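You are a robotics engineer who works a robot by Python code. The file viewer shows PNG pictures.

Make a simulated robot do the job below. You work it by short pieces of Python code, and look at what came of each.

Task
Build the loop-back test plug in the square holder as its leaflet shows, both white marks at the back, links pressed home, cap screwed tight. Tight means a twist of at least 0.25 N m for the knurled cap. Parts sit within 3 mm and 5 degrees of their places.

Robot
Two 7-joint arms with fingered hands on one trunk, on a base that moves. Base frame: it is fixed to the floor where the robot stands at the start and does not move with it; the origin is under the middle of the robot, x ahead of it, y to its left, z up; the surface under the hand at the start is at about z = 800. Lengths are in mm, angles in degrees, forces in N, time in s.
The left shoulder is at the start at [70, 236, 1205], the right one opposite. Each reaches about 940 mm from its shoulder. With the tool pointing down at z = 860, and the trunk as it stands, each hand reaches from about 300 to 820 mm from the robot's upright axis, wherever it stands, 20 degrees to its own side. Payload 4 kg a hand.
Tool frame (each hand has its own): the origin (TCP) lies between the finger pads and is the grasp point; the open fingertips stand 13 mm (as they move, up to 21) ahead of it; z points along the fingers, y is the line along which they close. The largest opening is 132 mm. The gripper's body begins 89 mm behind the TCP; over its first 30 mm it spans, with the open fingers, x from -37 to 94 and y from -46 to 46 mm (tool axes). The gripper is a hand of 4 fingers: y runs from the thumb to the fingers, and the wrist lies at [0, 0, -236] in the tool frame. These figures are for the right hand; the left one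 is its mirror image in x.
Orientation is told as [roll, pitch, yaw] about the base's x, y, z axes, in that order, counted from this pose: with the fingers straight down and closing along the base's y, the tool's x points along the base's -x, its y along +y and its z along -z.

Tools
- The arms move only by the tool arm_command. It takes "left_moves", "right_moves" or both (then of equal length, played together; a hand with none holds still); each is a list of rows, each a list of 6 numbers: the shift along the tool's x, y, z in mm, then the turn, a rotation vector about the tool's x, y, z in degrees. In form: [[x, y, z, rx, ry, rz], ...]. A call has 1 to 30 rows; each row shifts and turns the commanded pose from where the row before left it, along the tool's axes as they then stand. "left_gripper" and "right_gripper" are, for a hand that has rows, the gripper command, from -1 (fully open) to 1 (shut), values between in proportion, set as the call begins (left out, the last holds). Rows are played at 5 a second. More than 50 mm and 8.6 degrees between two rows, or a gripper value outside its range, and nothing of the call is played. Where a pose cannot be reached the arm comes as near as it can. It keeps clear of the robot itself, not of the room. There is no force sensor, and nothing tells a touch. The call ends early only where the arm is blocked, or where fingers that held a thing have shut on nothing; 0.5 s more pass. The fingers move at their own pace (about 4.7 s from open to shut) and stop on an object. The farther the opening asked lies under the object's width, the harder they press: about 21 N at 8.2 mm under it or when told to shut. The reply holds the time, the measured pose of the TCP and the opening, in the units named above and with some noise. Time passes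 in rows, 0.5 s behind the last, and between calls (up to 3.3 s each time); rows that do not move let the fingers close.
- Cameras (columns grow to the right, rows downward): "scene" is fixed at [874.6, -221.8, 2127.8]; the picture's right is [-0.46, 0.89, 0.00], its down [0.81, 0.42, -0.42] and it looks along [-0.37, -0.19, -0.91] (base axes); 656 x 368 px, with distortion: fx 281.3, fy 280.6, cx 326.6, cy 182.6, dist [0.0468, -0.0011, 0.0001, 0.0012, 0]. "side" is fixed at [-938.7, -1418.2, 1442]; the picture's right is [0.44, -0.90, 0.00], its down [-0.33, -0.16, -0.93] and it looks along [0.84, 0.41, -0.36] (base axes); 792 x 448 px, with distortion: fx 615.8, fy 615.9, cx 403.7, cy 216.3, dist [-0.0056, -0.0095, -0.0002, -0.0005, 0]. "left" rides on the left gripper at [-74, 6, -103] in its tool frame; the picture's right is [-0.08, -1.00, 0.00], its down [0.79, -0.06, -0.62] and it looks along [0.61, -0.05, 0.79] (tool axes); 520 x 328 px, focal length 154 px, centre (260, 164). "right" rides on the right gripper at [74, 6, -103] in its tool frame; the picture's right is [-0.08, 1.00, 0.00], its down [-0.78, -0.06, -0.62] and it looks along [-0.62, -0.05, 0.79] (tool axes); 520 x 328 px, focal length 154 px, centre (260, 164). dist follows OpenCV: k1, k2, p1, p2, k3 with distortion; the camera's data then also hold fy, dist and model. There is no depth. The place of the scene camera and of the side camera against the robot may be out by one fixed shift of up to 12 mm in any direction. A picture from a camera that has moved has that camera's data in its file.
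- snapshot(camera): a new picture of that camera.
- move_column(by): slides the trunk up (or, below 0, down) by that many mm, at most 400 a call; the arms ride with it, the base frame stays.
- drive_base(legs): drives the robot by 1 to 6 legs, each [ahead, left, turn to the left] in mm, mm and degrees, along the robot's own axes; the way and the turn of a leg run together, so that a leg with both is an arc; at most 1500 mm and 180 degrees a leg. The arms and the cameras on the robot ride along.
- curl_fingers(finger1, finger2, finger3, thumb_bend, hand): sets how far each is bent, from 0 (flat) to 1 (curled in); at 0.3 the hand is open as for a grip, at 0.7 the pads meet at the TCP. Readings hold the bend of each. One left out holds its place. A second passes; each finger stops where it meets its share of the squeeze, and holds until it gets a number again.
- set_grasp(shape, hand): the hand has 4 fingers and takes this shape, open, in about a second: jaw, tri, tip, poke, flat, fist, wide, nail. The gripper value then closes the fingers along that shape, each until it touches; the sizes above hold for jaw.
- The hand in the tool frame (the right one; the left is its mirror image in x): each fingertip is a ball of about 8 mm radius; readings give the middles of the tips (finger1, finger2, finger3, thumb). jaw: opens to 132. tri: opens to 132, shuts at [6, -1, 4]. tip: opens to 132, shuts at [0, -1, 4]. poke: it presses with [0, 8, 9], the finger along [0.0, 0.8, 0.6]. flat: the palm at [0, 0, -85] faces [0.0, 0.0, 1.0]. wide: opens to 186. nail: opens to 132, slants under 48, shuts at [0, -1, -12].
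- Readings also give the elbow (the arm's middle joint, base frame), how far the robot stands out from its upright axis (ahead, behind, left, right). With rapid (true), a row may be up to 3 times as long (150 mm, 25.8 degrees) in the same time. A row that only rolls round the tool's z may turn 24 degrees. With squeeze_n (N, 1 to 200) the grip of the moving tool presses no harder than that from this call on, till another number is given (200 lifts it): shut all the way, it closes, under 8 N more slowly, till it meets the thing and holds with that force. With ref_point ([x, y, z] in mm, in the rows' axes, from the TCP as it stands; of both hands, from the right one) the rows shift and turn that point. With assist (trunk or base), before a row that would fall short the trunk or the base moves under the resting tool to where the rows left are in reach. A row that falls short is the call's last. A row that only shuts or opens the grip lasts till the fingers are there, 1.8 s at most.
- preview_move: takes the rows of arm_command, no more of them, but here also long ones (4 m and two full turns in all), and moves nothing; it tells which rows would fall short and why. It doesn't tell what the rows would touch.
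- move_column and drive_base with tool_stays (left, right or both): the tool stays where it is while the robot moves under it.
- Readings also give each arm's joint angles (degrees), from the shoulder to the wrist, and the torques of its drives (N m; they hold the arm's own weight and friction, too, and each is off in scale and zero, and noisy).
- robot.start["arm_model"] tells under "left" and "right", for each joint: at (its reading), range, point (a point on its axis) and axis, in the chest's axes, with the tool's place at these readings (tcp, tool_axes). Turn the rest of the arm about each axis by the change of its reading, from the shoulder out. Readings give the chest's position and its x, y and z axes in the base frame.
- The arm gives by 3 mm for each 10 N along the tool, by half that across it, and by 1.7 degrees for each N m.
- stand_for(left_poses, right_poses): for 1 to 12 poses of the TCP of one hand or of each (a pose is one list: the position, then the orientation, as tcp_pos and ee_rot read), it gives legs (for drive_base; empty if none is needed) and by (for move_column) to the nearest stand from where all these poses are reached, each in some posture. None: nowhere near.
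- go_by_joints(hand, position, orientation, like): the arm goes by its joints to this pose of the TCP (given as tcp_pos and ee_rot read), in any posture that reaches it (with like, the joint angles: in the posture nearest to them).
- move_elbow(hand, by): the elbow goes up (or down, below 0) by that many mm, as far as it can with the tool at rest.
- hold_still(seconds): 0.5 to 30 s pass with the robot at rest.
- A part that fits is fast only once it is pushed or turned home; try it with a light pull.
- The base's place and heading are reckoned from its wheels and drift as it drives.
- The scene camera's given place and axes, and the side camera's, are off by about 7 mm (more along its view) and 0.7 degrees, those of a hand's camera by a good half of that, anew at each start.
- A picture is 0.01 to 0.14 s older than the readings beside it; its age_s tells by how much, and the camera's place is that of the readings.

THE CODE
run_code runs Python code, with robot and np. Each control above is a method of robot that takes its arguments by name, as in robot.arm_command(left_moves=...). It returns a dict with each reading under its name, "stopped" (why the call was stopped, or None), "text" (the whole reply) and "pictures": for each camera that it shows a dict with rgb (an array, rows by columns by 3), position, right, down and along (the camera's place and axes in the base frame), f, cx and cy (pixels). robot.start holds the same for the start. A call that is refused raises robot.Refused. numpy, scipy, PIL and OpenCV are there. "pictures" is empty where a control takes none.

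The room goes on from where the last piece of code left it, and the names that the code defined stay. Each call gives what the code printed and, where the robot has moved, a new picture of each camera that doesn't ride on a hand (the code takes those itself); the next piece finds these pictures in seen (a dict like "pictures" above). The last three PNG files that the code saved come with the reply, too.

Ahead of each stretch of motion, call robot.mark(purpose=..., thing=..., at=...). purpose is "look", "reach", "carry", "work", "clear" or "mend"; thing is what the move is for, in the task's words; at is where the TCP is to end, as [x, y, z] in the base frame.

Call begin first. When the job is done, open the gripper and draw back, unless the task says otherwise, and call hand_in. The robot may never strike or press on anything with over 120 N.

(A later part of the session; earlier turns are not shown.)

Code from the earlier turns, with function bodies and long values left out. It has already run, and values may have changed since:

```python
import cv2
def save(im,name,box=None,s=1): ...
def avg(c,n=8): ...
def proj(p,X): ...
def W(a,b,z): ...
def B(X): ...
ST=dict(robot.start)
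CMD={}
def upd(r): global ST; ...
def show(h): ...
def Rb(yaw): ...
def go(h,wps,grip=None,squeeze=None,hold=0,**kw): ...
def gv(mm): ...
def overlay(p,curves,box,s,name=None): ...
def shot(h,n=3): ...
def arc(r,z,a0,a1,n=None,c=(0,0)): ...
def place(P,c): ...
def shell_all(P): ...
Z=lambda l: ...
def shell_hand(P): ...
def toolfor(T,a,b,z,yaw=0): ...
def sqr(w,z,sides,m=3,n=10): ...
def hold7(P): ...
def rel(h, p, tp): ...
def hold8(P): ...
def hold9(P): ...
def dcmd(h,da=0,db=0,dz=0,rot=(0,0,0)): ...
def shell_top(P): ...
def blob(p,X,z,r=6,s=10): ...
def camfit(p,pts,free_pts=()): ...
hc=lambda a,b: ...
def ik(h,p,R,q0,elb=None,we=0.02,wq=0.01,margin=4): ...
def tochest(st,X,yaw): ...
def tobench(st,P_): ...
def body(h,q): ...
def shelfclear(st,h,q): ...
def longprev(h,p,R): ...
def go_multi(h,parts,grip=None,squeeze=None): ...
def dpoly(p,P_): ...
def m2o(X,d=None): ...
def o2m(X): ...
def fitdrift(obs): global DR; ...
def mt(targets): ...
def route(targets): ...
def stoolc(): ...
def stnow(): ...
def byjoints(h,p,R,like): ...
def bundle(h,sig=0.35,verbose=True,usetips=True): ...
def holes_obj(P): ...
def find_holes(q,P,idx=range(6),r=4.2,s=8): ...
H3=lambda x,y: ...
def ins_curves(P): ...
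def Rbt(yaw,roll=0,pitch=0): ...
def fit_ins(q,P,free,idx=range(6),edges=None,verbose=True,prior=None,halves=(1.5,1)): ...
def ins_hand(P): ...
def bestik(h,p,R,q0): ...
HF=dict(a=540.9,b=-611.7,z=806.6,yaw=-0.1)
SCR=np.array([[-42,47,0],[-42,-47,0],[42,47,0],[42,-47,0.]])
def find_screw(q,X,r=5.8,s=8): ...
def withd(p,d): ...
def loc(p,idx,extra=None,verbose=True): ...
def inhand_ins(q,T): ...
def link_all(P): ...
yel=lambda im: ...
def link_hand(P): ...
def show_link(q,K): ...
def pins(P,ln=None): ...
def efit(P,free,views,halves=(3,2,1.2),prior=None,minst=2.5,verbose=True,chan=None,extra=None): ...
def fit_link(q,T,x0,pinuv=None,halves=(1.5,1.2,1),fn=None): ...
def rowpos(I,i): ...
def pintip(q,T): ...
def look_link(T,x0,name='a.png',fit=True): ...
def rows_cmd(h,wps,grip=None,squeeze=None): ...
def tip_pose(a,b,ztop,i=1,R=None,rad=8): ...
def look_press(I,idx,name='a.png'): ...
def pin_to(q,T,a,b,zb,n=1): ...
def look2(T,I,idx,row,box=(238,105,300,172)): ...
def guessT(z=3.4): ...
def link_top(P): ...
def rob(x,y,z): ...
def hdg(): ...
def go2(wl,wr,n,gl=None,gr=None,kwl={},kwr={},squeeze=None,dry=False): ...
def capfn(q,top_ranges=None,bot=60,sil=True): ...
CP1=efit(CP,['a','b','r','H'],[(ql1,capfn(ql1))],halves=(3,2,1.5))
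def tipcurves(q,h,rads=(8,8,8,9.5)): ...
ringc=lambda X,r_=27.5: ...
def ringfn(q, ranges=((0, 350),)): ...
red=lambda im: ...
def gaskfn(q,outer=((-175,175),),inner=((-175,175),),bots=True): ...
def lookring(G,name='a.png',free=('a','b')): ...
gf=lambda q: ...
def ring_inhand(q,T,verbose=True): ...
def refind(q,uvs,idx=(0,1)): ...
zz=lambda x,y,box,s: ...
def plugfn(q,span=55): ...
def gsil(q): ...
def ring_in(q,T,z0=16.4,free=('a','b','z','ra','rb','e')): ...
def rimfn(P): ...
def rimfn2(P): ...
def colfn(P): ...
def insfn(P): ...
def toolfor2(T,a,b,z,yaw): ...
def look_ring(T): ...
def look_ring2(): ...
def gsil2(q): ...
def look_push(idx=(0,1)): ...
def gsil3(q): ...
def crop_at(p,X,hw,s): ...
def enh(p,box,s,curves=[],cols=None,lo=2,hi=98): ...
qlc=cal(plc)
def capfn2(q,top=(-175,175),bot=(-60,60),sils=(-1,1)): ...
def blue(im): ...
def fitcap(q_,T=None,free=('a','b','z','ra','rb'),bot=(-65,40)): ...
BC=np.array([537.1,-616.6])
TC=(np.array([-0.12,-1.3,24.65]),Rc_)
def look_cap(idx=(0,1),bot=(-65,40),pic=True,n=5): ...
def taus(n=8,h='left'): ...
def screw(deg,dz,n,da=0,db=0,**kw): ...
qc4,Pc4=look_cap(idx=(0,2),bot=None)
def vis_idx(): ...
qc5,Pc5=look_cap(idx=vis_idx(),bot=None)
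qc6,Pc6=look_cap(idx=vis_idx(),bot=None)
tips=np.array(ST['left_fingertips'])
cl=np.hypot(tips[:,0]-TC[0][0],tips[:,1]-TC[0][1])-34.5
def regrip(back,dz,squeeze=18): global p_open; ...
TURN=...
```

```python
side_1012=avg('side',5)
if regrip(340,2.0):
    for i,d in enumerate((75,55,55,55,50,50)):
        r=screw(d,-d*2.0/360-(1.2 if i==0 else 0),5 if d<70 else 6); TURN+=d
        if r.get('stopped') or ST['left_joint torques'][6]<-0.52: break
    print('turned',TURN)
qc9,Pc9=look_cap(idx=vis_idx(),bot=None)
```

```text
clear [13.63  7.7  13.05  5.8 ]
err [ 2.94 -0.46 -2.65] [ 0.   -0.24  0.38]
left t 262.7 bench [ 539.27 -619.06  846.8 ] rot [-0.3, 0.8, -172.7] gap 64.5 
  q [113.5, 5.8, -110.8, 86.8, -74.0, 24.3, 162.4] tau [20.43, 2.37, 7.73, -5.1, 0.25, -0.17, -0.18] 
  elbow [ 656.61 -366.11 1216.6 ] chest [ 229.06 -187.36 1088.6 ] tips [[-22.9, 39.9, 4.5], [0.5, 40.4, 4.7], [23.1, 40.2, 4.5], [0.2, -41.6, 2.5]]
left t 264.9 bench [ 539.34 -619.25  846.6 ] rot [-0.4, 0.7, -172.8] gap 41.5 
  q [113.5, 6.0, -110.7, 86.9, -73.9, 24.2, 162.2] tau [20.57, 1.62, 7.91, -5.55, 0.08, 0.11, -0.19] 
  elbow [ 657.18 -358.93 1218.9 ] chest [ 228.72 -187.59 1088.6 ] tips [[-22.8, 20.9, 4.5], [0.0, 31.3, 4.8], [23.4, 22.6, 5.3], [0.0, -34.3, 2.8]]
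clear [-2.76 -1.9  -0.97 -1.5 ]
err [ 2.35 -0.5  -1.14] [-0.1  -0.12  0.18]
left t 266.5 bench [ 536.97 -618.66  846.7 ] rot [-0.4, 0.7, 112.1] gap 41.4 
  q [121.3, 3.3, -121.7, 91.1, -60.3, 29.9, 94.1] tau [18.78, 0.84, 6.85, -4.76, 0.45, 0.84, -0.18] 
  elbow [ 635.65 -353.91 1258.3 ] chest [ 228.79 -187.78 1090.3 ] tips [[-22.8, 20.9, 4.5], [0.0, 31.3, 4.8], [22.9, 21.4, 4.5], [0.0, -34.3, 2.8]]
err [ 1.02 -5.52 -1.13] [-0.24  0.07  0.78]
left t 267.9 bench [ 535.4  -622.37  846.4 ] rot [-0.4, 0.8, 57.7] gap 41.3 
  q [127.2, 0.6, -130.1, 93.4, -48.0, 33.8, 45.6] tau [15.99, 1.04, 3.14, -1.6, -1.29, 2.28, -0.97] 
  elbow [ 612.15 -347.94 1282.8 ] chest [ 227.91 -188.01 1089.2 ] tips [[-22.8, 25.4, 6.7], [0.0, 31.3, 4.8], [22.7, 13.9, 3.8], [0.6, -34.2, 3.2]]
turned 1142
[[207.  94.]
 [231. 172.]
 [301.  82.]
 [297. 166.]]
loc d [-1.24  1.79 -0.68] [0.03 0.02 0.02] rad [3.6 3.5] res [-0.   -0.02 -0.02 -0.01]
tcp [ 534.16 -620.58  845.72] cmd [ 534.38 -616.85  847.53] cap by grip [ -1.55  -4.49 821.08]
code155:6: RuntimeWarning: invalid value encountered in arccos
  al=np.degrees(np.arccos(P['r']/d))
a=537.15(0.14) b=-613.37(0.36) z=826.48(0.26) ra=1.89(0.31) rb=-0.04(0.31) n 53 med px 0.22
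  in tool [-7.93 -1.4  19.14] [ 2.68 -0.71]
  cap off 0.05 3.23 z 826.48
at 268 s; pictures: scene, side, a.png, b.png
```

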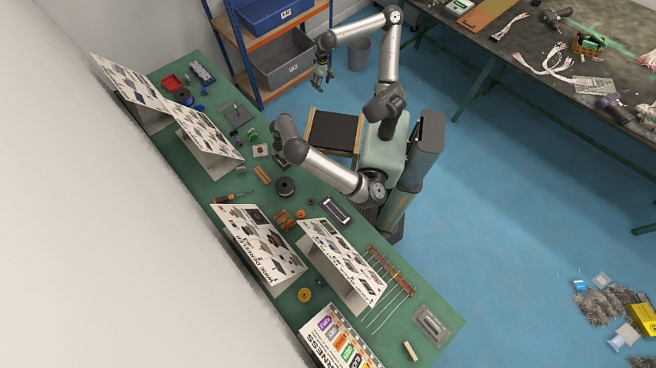

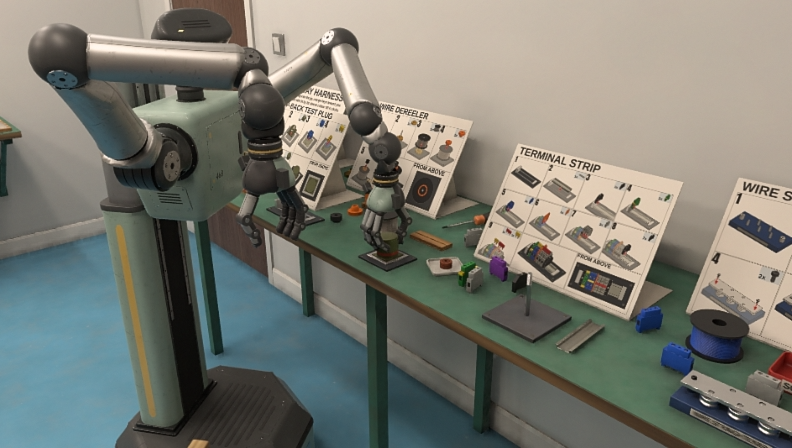

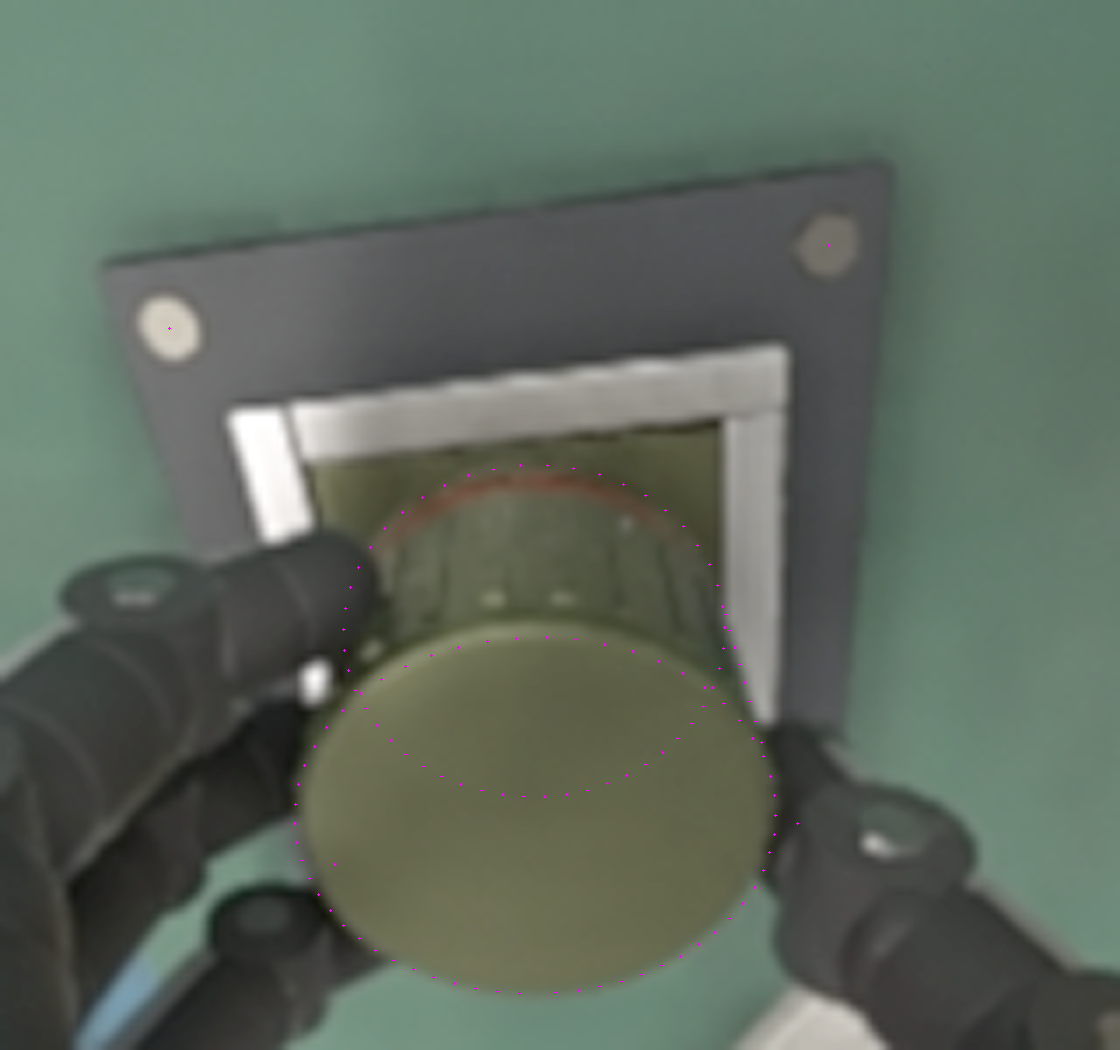

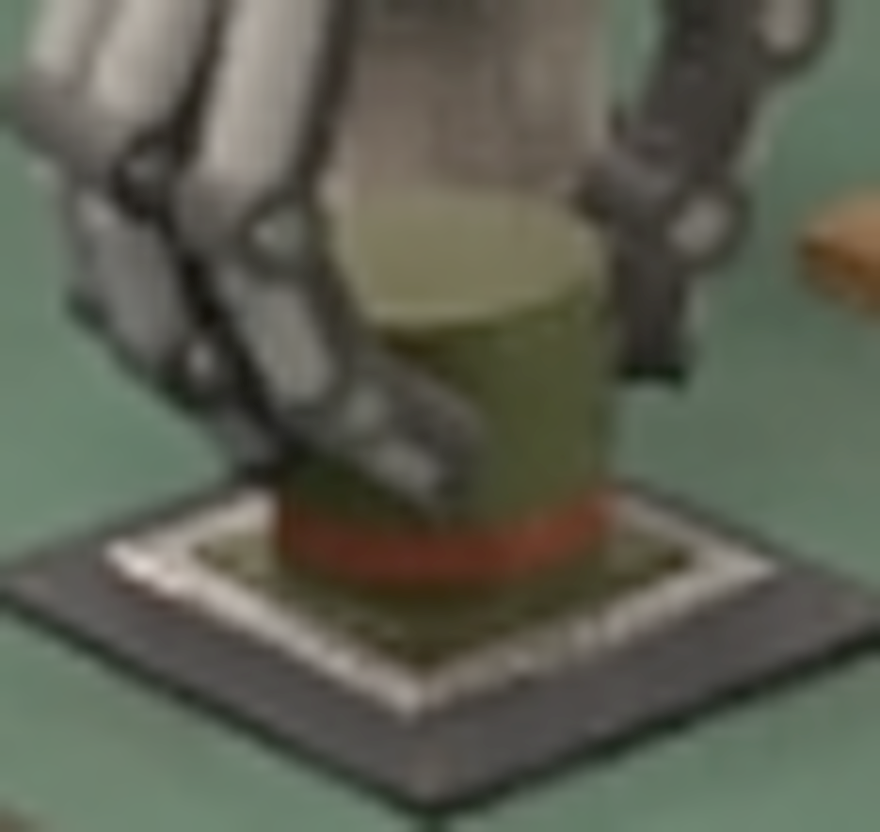

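```python
w=dcmd('left',-0.5,-3,0.5)
robot.mark(purpose='clear',thing='knurled cap',at=w[0].tolist())
go('left',[w],grip=gv(76),n=2,hold=6); show('left')
p_=shot('left',6); q_=loc(p_,(0,2)); q_rel=q_; print('tcp',B(q_['tcp']))
P_=dict(CP1,a=BC[0],b=BC[1],z=824); f_=capfn2(q_,bot=(-50,50),sils=(-1,1)); P_=efit(P_,['a','b','z'],[(q_,f_)]); P2=efit(P_,['a','b','z','ra','rb'],[(q_,f_)])
save(overlay(q_,[place(HF,SCR)]+[place(P_,c) for c in f_(P_)],(185,50,345,200),7),'a.png')
side_rel=avg('side',6)
save(np.hstack([overlay(s_,[],(360,220,415,272),13) for s_ in (side_1012,side_rel)]),'b.png')
```

```text
err [ 1.85 -0.04 -2.53] [-0.01 -0.31 -0.02]
left t 269.6 bench [ 535.73 -619.88  845.5 ] rot [-0.6, 0.4, 56.9] gap 77.7 
  q [127.0, 0.1, -130.4, 93.0, -48.1, 34.3, 44.7] tau [19.61, 3.18, 5.64, -6.91, 0.1, -0.04, -0.19] 
  elbow [ 610.16 -351.7  1285.3 ] chest [ 228.25 -186.92 1088.5 ] tips [[-22.8, 44.3, 7.2], [0.9, 46.7, 4.2], [22.7, 45.9, 5.0], [0.2, -49.4, 3.5]]
loc d [-1.64  0.9  -0.84] [0.02 0.07 0.14] rad [3.7 3.4] res [ 0.01  0.02 -0.05 -0.04]
tcp [ 534.09 -618.98  844.66]
a=537.91(0.07) b=-615.92(0.13) z=824.27(0.17) n 77 med px 0.35
a=537.66(0.11) b=-612.99(0.14) z=825.79(0.16) ra=2.65(0.15) rb=0.72(0.23) n 88 med px 0.28
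at 270 s; pictures: scene, side, a.png, b.png
```

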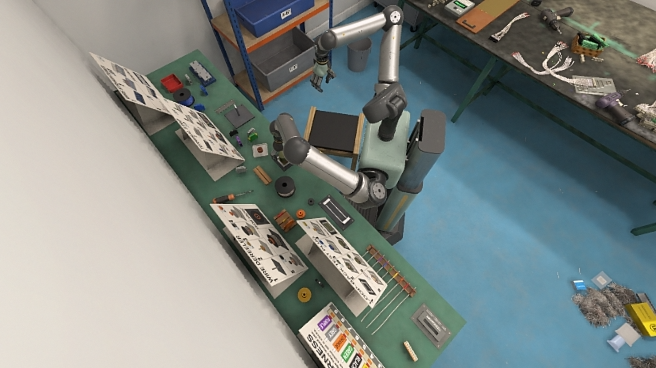

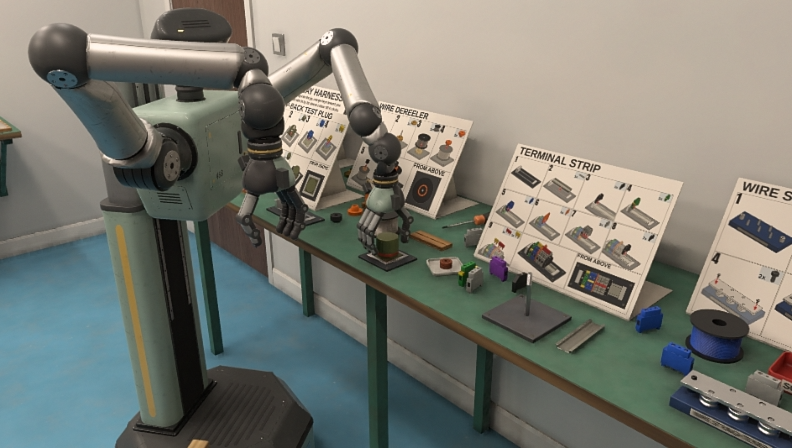

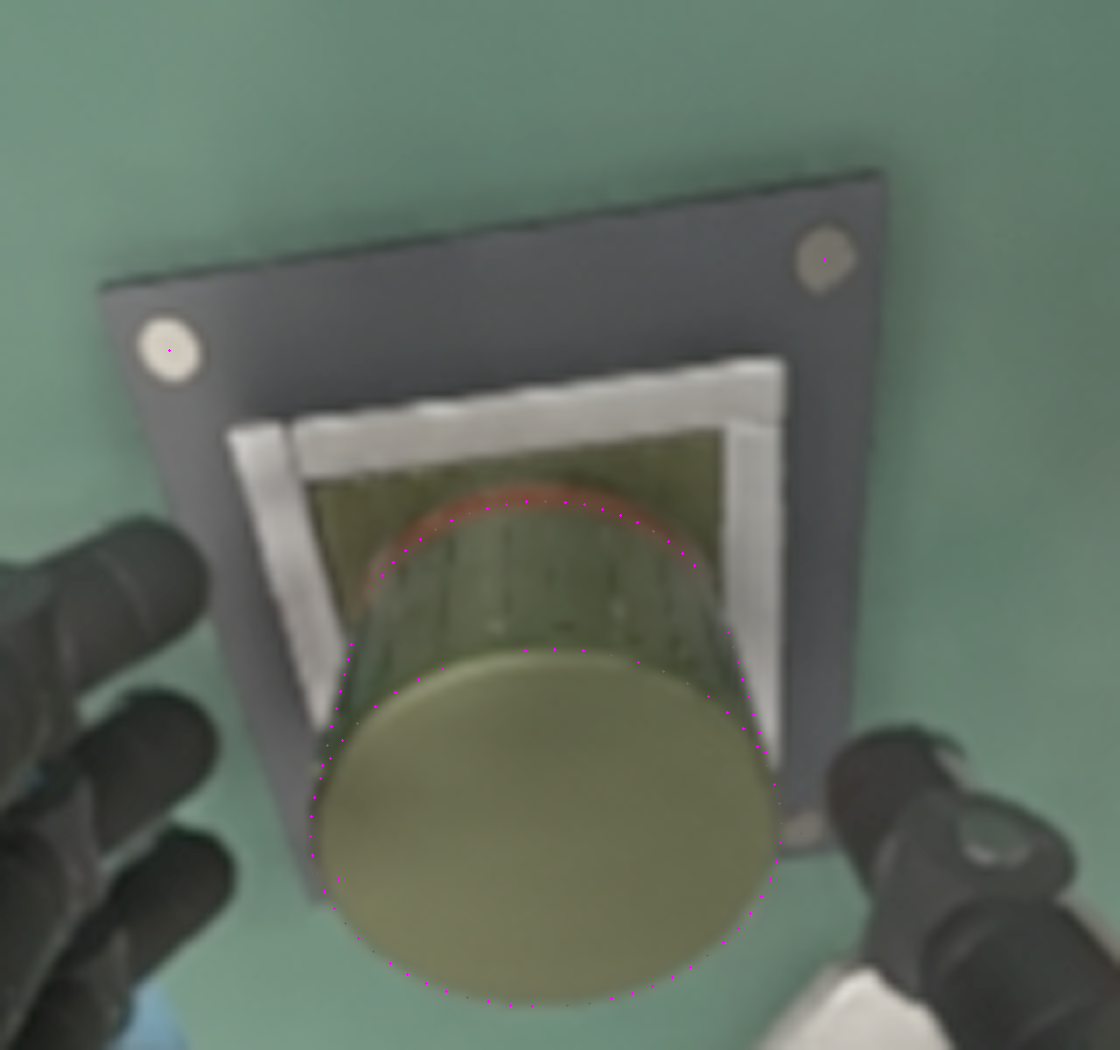

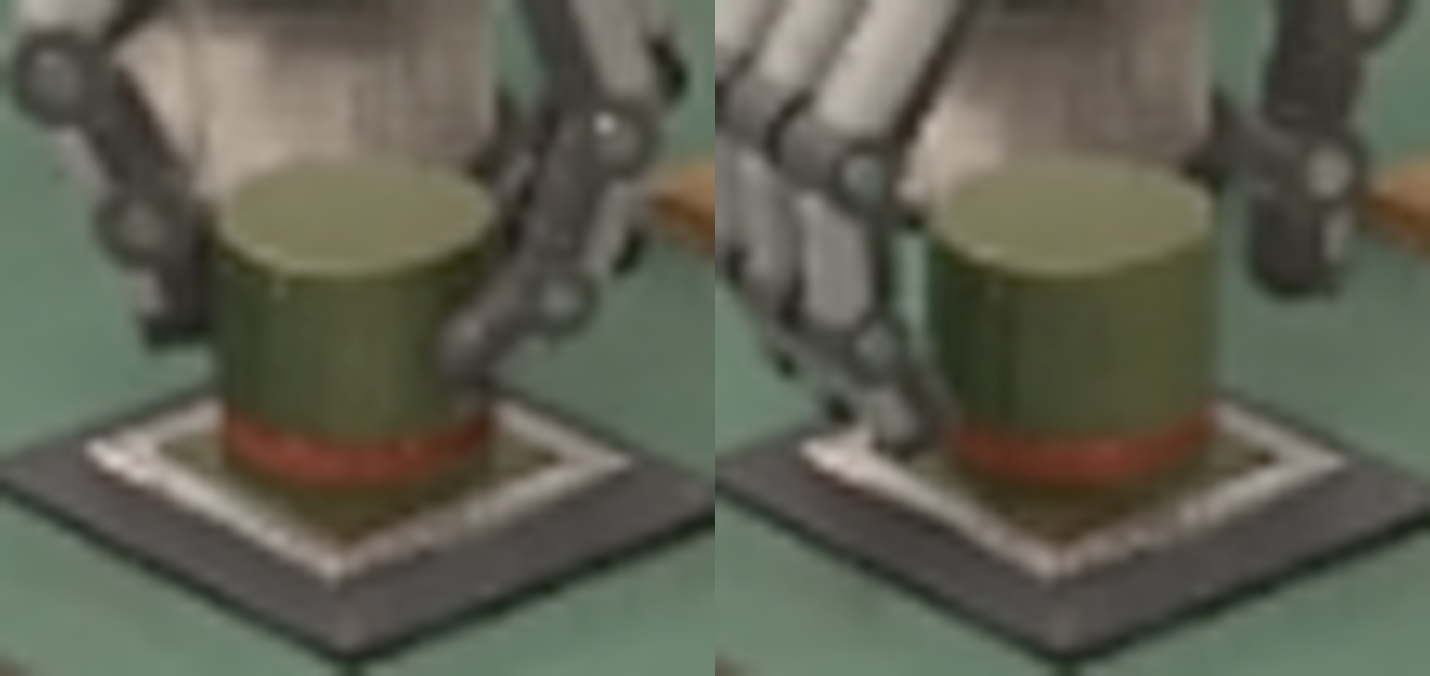

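```python
wl=[dcmd('left',0,0,55),(W(500,-590,1000),Rb(100))]
wr=[CMD['right']]
go2(wl,wr,9,kwl=dict(smooth=25),dry=True)
robot.mark(purpose='clear',thing='knurled cap',at=wl[-1][0].tolist())
go2(wl,wr,9,gl=-1,gr=-1,kwl=dict(smooth=25)); show('left'); show('right')
pf=shot('left',8); qf=loc(pf,(0,1,2,3))
u=proj(qf,W(BC[0],BC[1],825)[None])[0].astype(int); print(u)
P_=dict(CP1,a=BC[0],b=BC[1],z=824.2); P_=efit(P_,['a','b'],[(qf,lambda P:[arc(P['r'],P['H'],0,355,n=50)])]); print('cap top off holder',P_['a']-HF['a'],P_['b']-HF['b'])
save(overlay(qf,[],(max(0,u[0]-65),max(0,u[1]-60),u[0]+65,u[1]+50),8),'a.png')
overlay(avg('side',8),[],(355,220,420,275),16,'b.png')
save(overlay(qf,[],(0,0,520,328),3),'c.png')
```

```text
every row is in reach
left fingertips at the last pose, as now bent (base frame): [[217.0, -700.0, 992.0], [211.0, -722.0, 993.0], [207.0, -745.0, 993.0], [305.0, -740.0, 994.0]]
right fingertips at the last pose, as now bent (base frame): [[-77.0, -727.0, 1005.0], [-84.0, -748.0, 1005.0], [-92.0, -770.0, 1005.0], [-147.0, -727.0, 1007.0]]
left err [ 2.41 -1.12 -0.7 ] [-0.12 -0.08  0.1 ]
right err [ 1.39 -0.    0.2 ] [0. 0. 0.]
left t 271.9 bench [ 502.41 -591.12  999.3 ] rot [-0.1, 0.1, 79.1] gap 132.2 
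  q [141.0, 3.4, -119.5, 93.3, -61.0, 49.1, 63.6] tau [15.79, 4.16, 4.75, -8.31, 0.2, 0.05, -0.19] 
  elbow [ 588.22 -292.85 1351.9 ] chest [ 227.92 -186.62 1088.7 ] tips [[-22.9, 73.5, 4.6], [0.0, 74.5, 5.4], [22.9, 74.3, 4.1], [0.2, -75.5, 3.2]]
right t 271.9 bench [ 157.72 -730.39 1010.  ] rot [0.0, -0.1, -108.9] gap 132.0 
  q [-3.8, 134.5, 19.3, 119.7, -74.1, 43.5, 79.2] tau [7.21, 12.89, 4.62, -3.67, 0.21, 0.03, 0.05] 
  elbow [ -86.85 -557.02 1342.2 ] chest [ 227.92 -186.62 1088.7 ] tips [[23.1, 74.0, 5.9], [-0.6, 74.0, 5.8], [-23.5, 73.9, 5.8], [-0.1, -75.8, 3.4]]
loc d [-1.82  0.56 -0.02] [-0.01  0.08  0.07] rad [3.4 3.4 3.4 3.9] res [-0.11 -0.18  0.06 -0.2  -0.27  0.09  0.32  0.29]
[274 121]
a=537.92(0.12) b=-616.65(0.13) n 47 med px 0.16
cap top off holder 0.9461099224408827 0.7485694355854093
at 272 s; pictures: scene, side, a.png, b.png, c.png
```

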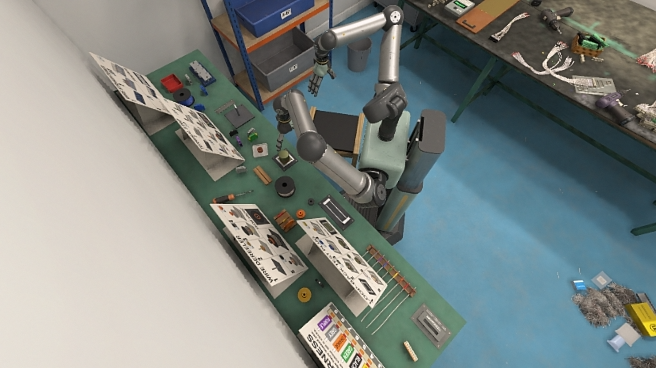

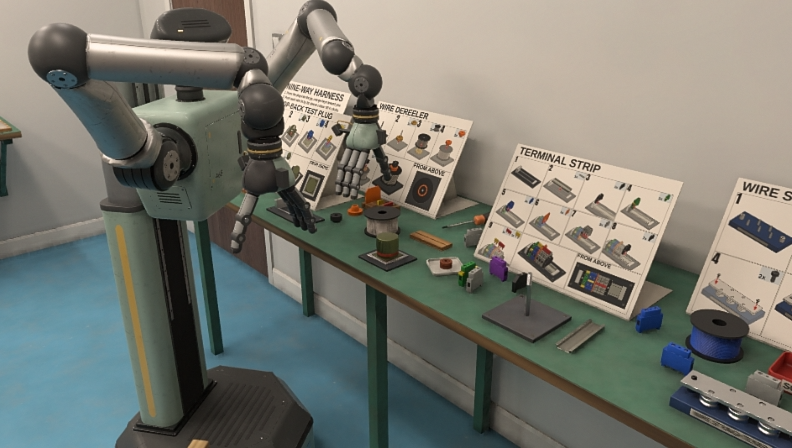

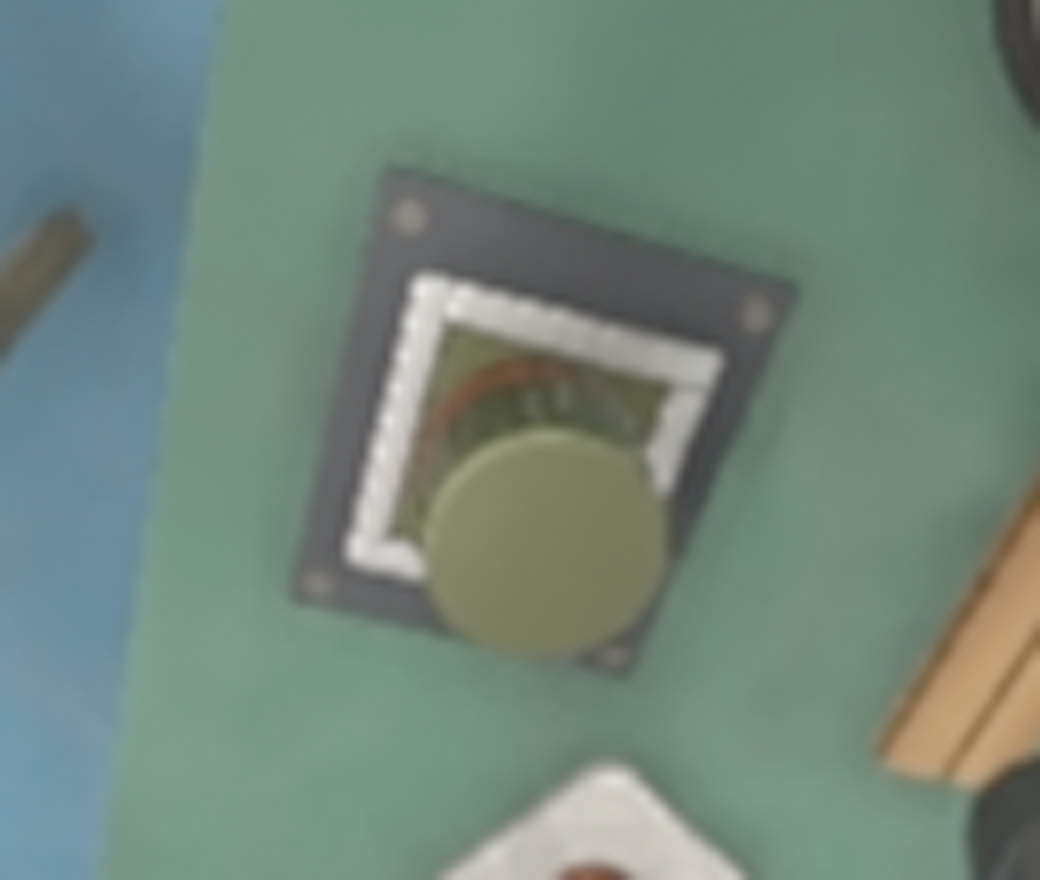

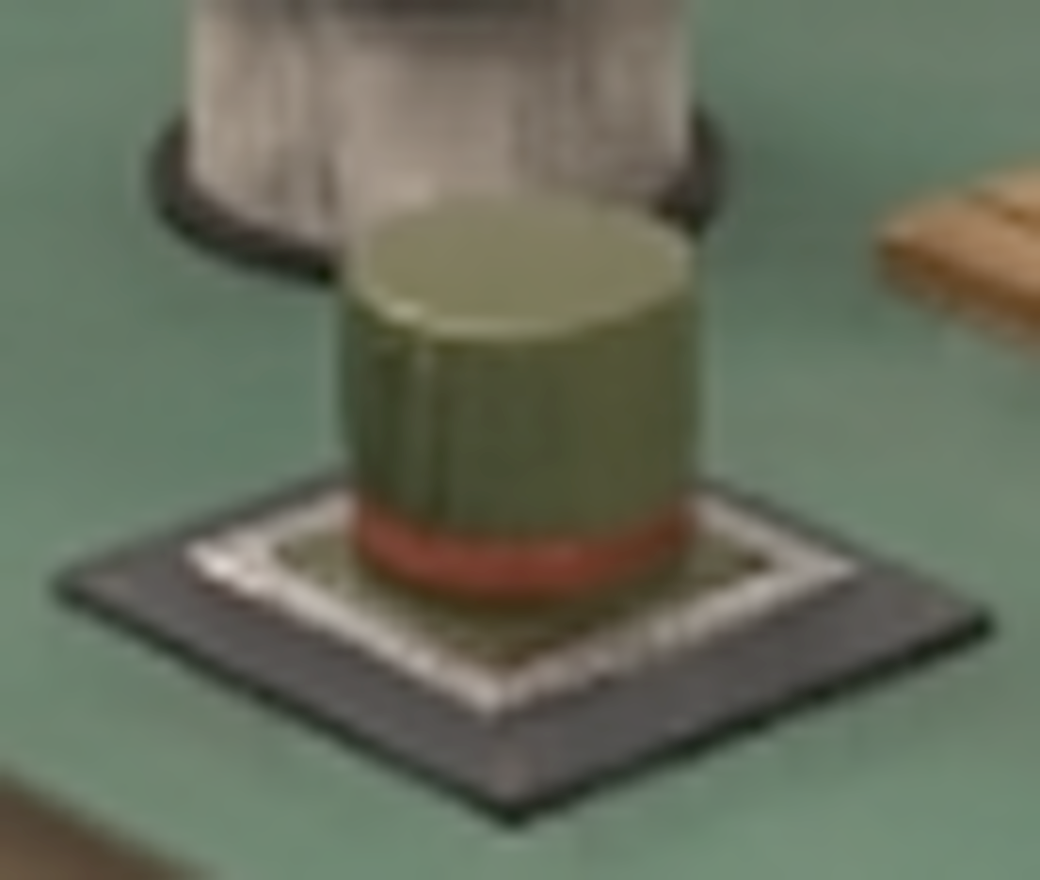

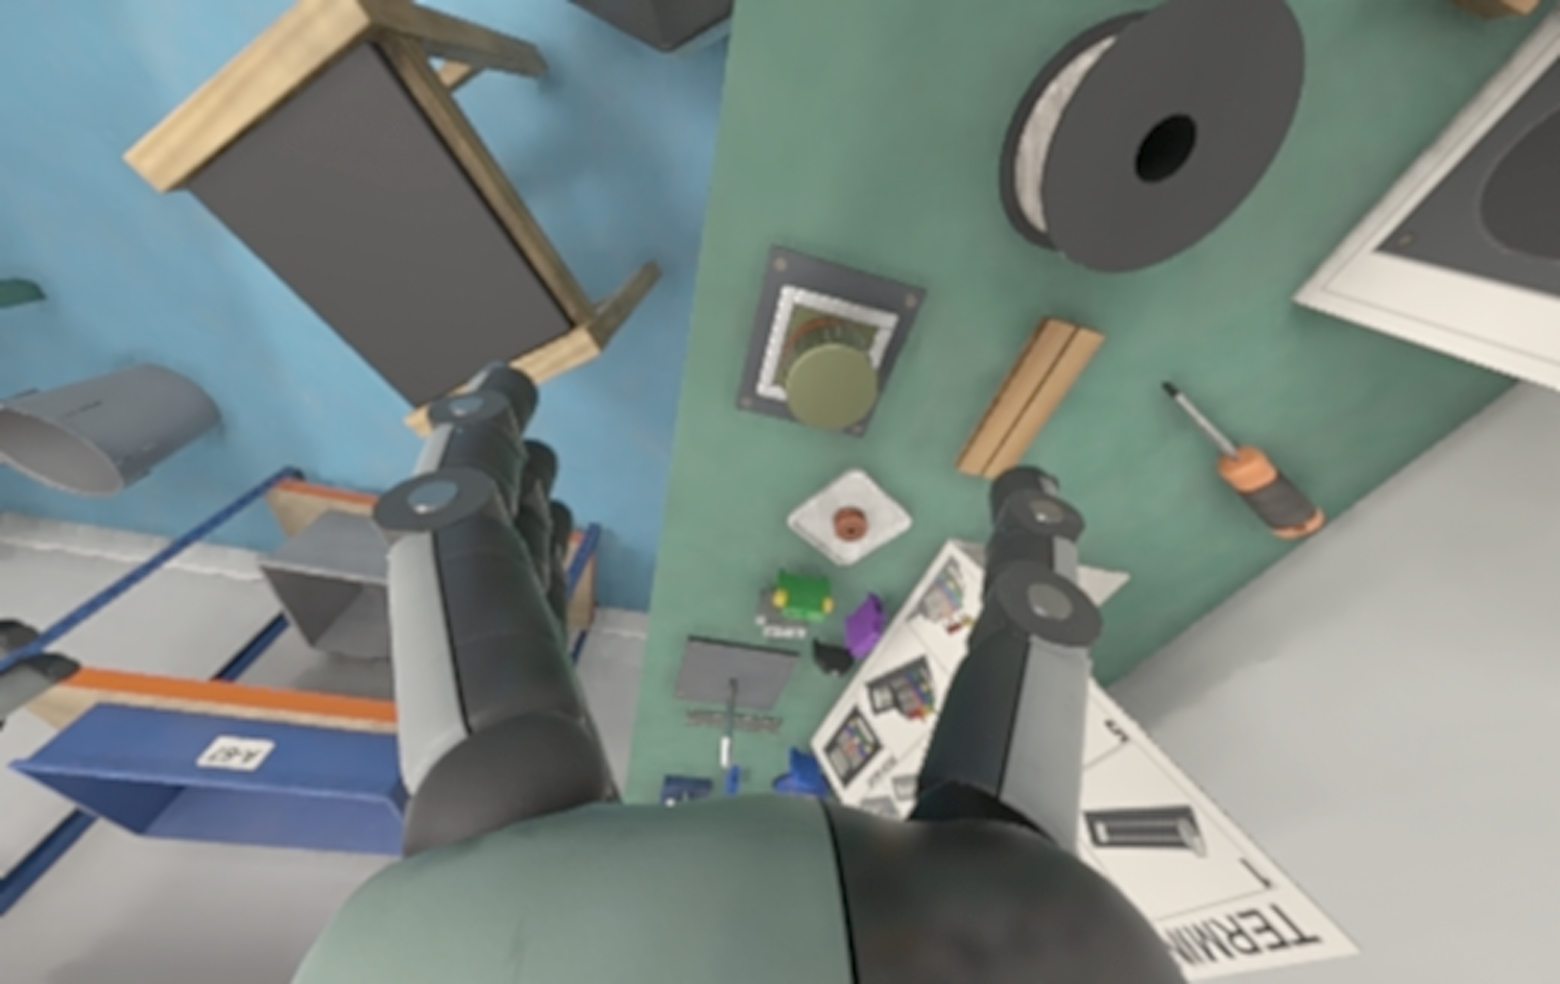

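```python
s0=robot.start['pictures']
sc=avg('scene',3); sd=avg('side',3)
a=np.vstack([s0['scene']['rgb'][20:368,70:500],sc['rgb'][20:368,70:500]]); save(cv2.resize(a,None,fx=2,fy=2,interpolation=cv2.INTER_CUBIC),'a.png')
b=np.vstack([s0['side']['rgb'][140:448,200:792],sd['rgb'][140:448,200:792]]); save(cv2.resize(b,None,fx=2,fy=2,interpolation=cv2.INTER_CUBIC),'b.png')
save(np.ascontiguousarray(np.rot90(overlay(qlc,[],(250,0,520,220),5),1)),'c.png')
# ring position from the left-camera views taken during the turning
vs=[]
for q_ in (qc4,qc5,qc6):
    v=B(q_['position'])[:2]-BC; az=np.degrees(np.arctan2(v[1],v[0])); vs.append((q_,(lambda az: lambda P:[arc(27.4,0,az-40,az+40,n=14)])(az)))
Pr=efit(dict(a=BC[0]-0.7,b=BC[1]-0.7,z=818),['a','b','z'],vs,chan=red,halves=(2,1.5)); print('ring off holder',Pr['a']-HF['a'],Pr['b']-HF['b'])
v=B(q_rel['position'])[:2]-BC; az=np.degrees(np.arctan2(v[1],v[0]))
Pr2=efit(dict(Pr),['a','b'],[(q_rel,lambda P:[arc(27.4,0,az-65,az+65,n=24)])],chan=red,halves=(2,1.5)); print('ring now off holder',Pr2['a']-HF['a'],Pr2['b']-HF['b'])
```

```text
a=536.60(0.07) b=-617.95(0.07) z=819.44(0.13) n 42 med px 0.10
ring off holder -0.3744522811666684 -0.5443756807478621
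a=537.37(0.13) b=-619.73(0.08) n 21 med px 0.08
ring now off holder 0.3967917244212913 -2.3255732057145906
at 272 s; pictures: a.png, b.png, c.png
```

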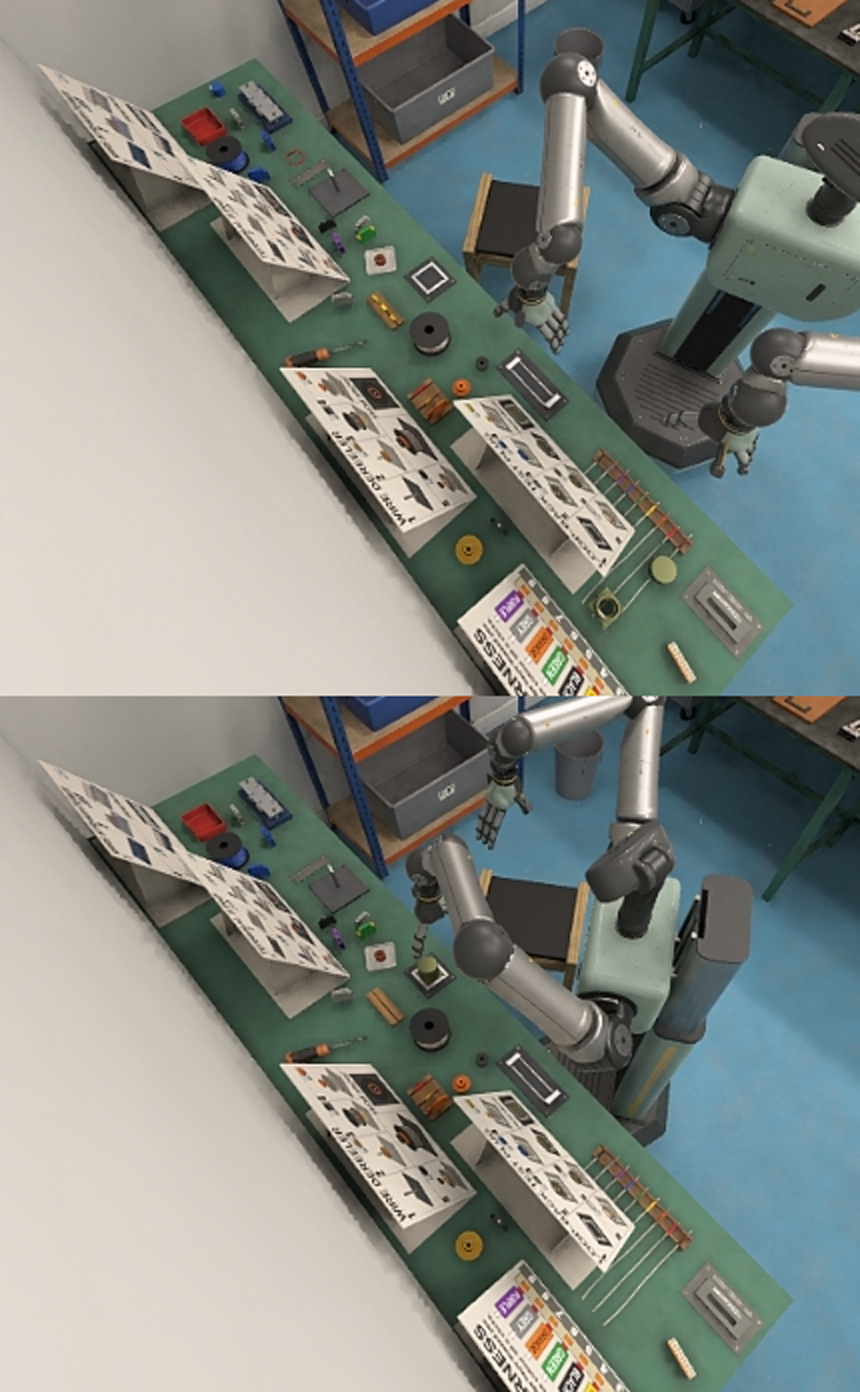

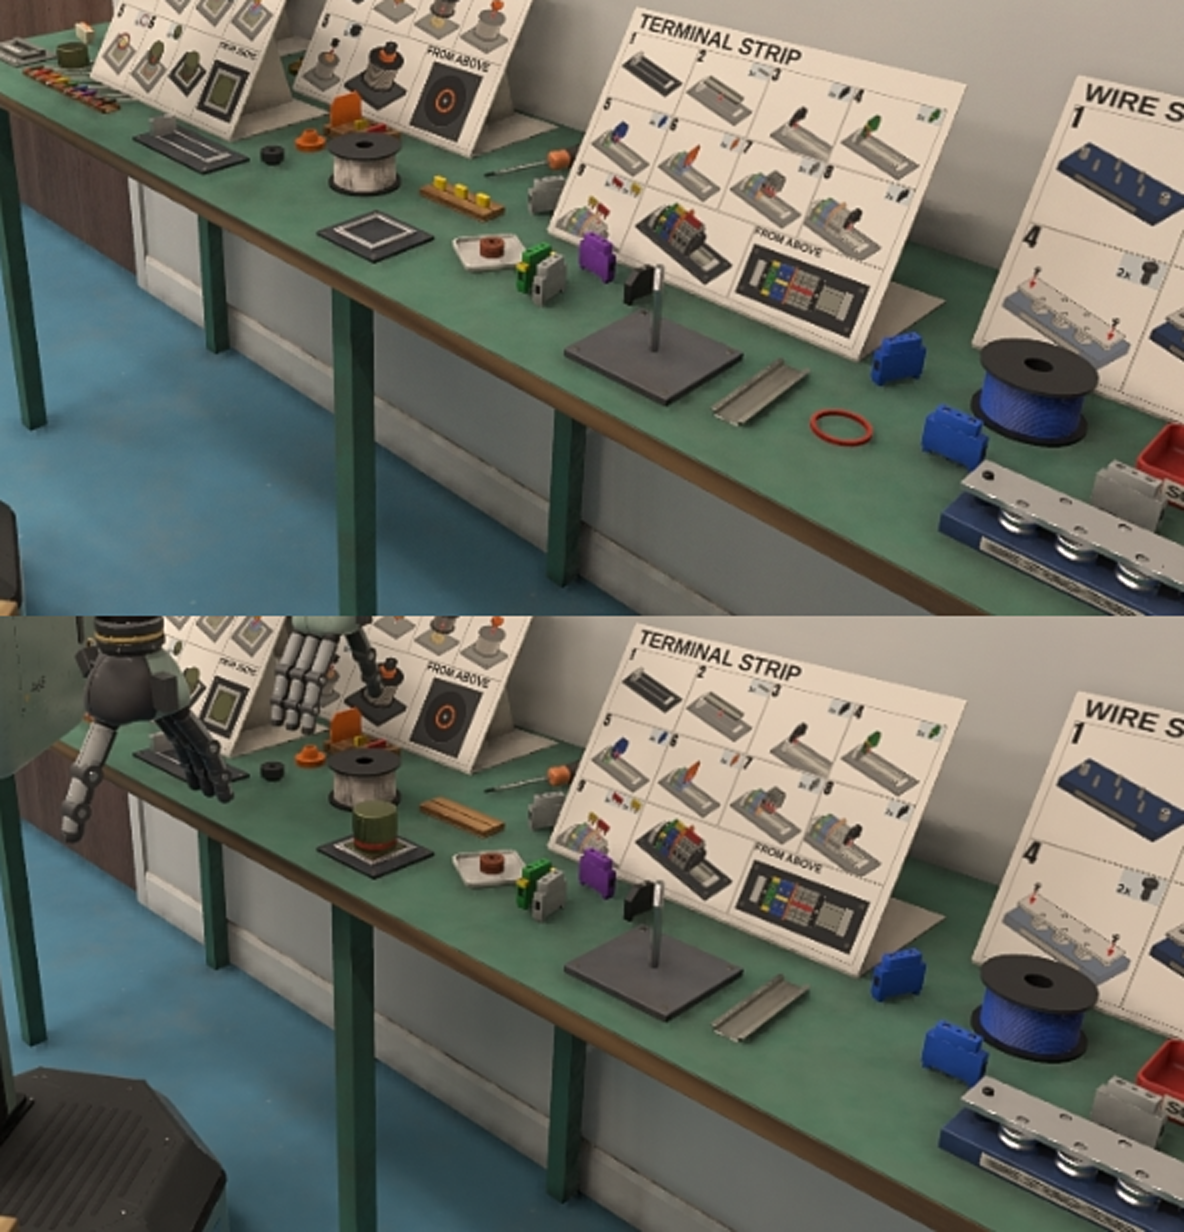

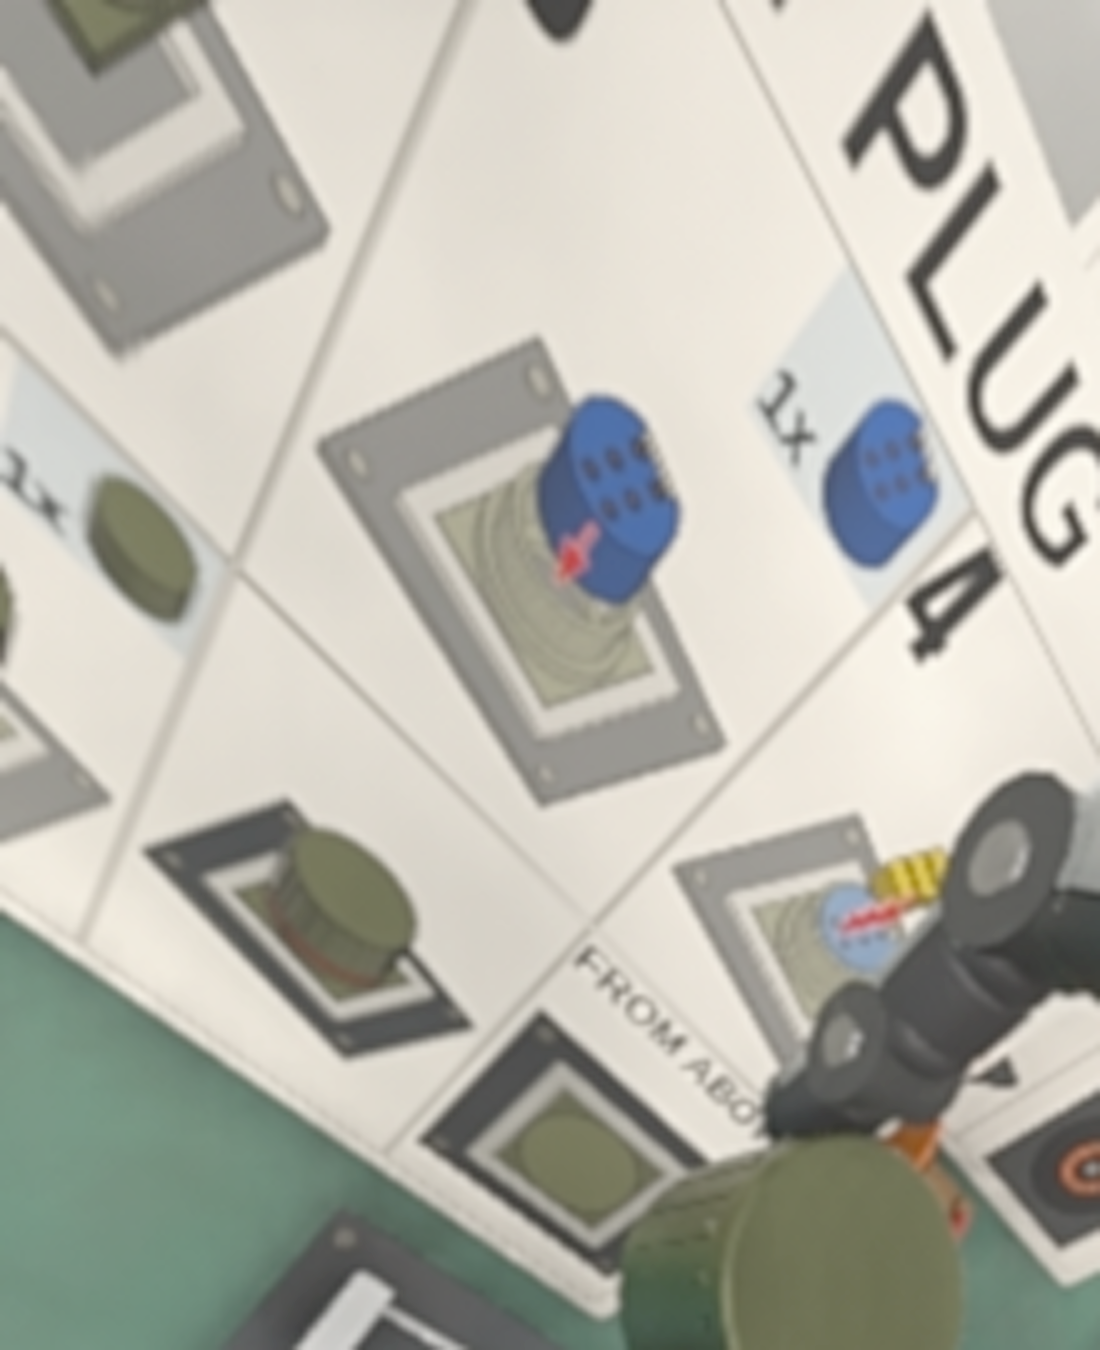

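```python
Pr3=efit(dict(a=537.3,b=-616.8,z=819.4),['a','b'],[(q_rel,lambda P:[arc(27.4,0,az-65,az+55,n=24)])],chan=red,halves=(1.5,1.2)); print('ring now off holder',Pr3['a']-HF['a'],Pr3['b']-HF['b'])
bx=(225,105,300,150)
save(np.vstack([overlay(q_rel,[place(P_,arc(27.4,0,az-70,az+70,n=30))],bx,13) for P_ in (Pr2,Pr3)]),'a.png')
```

```text
a=537.52(0.13) b=-616.58(0.08) n 22 med px 0.11
ring now off holder 0.5457061696370147 0.8171385456247435
at 272 s; pictures: a.png
```

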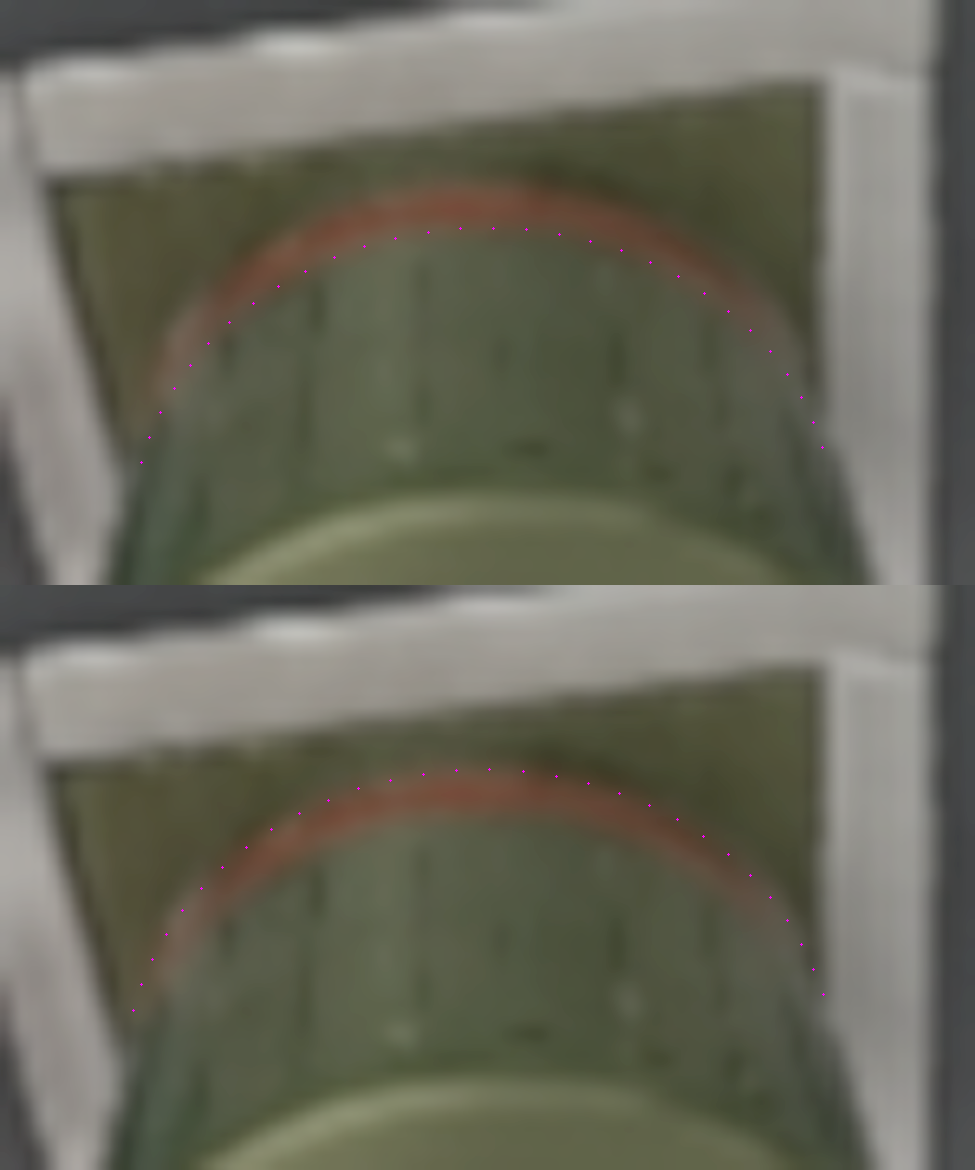

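Request:
hand_in()

```text
Handed in.
```

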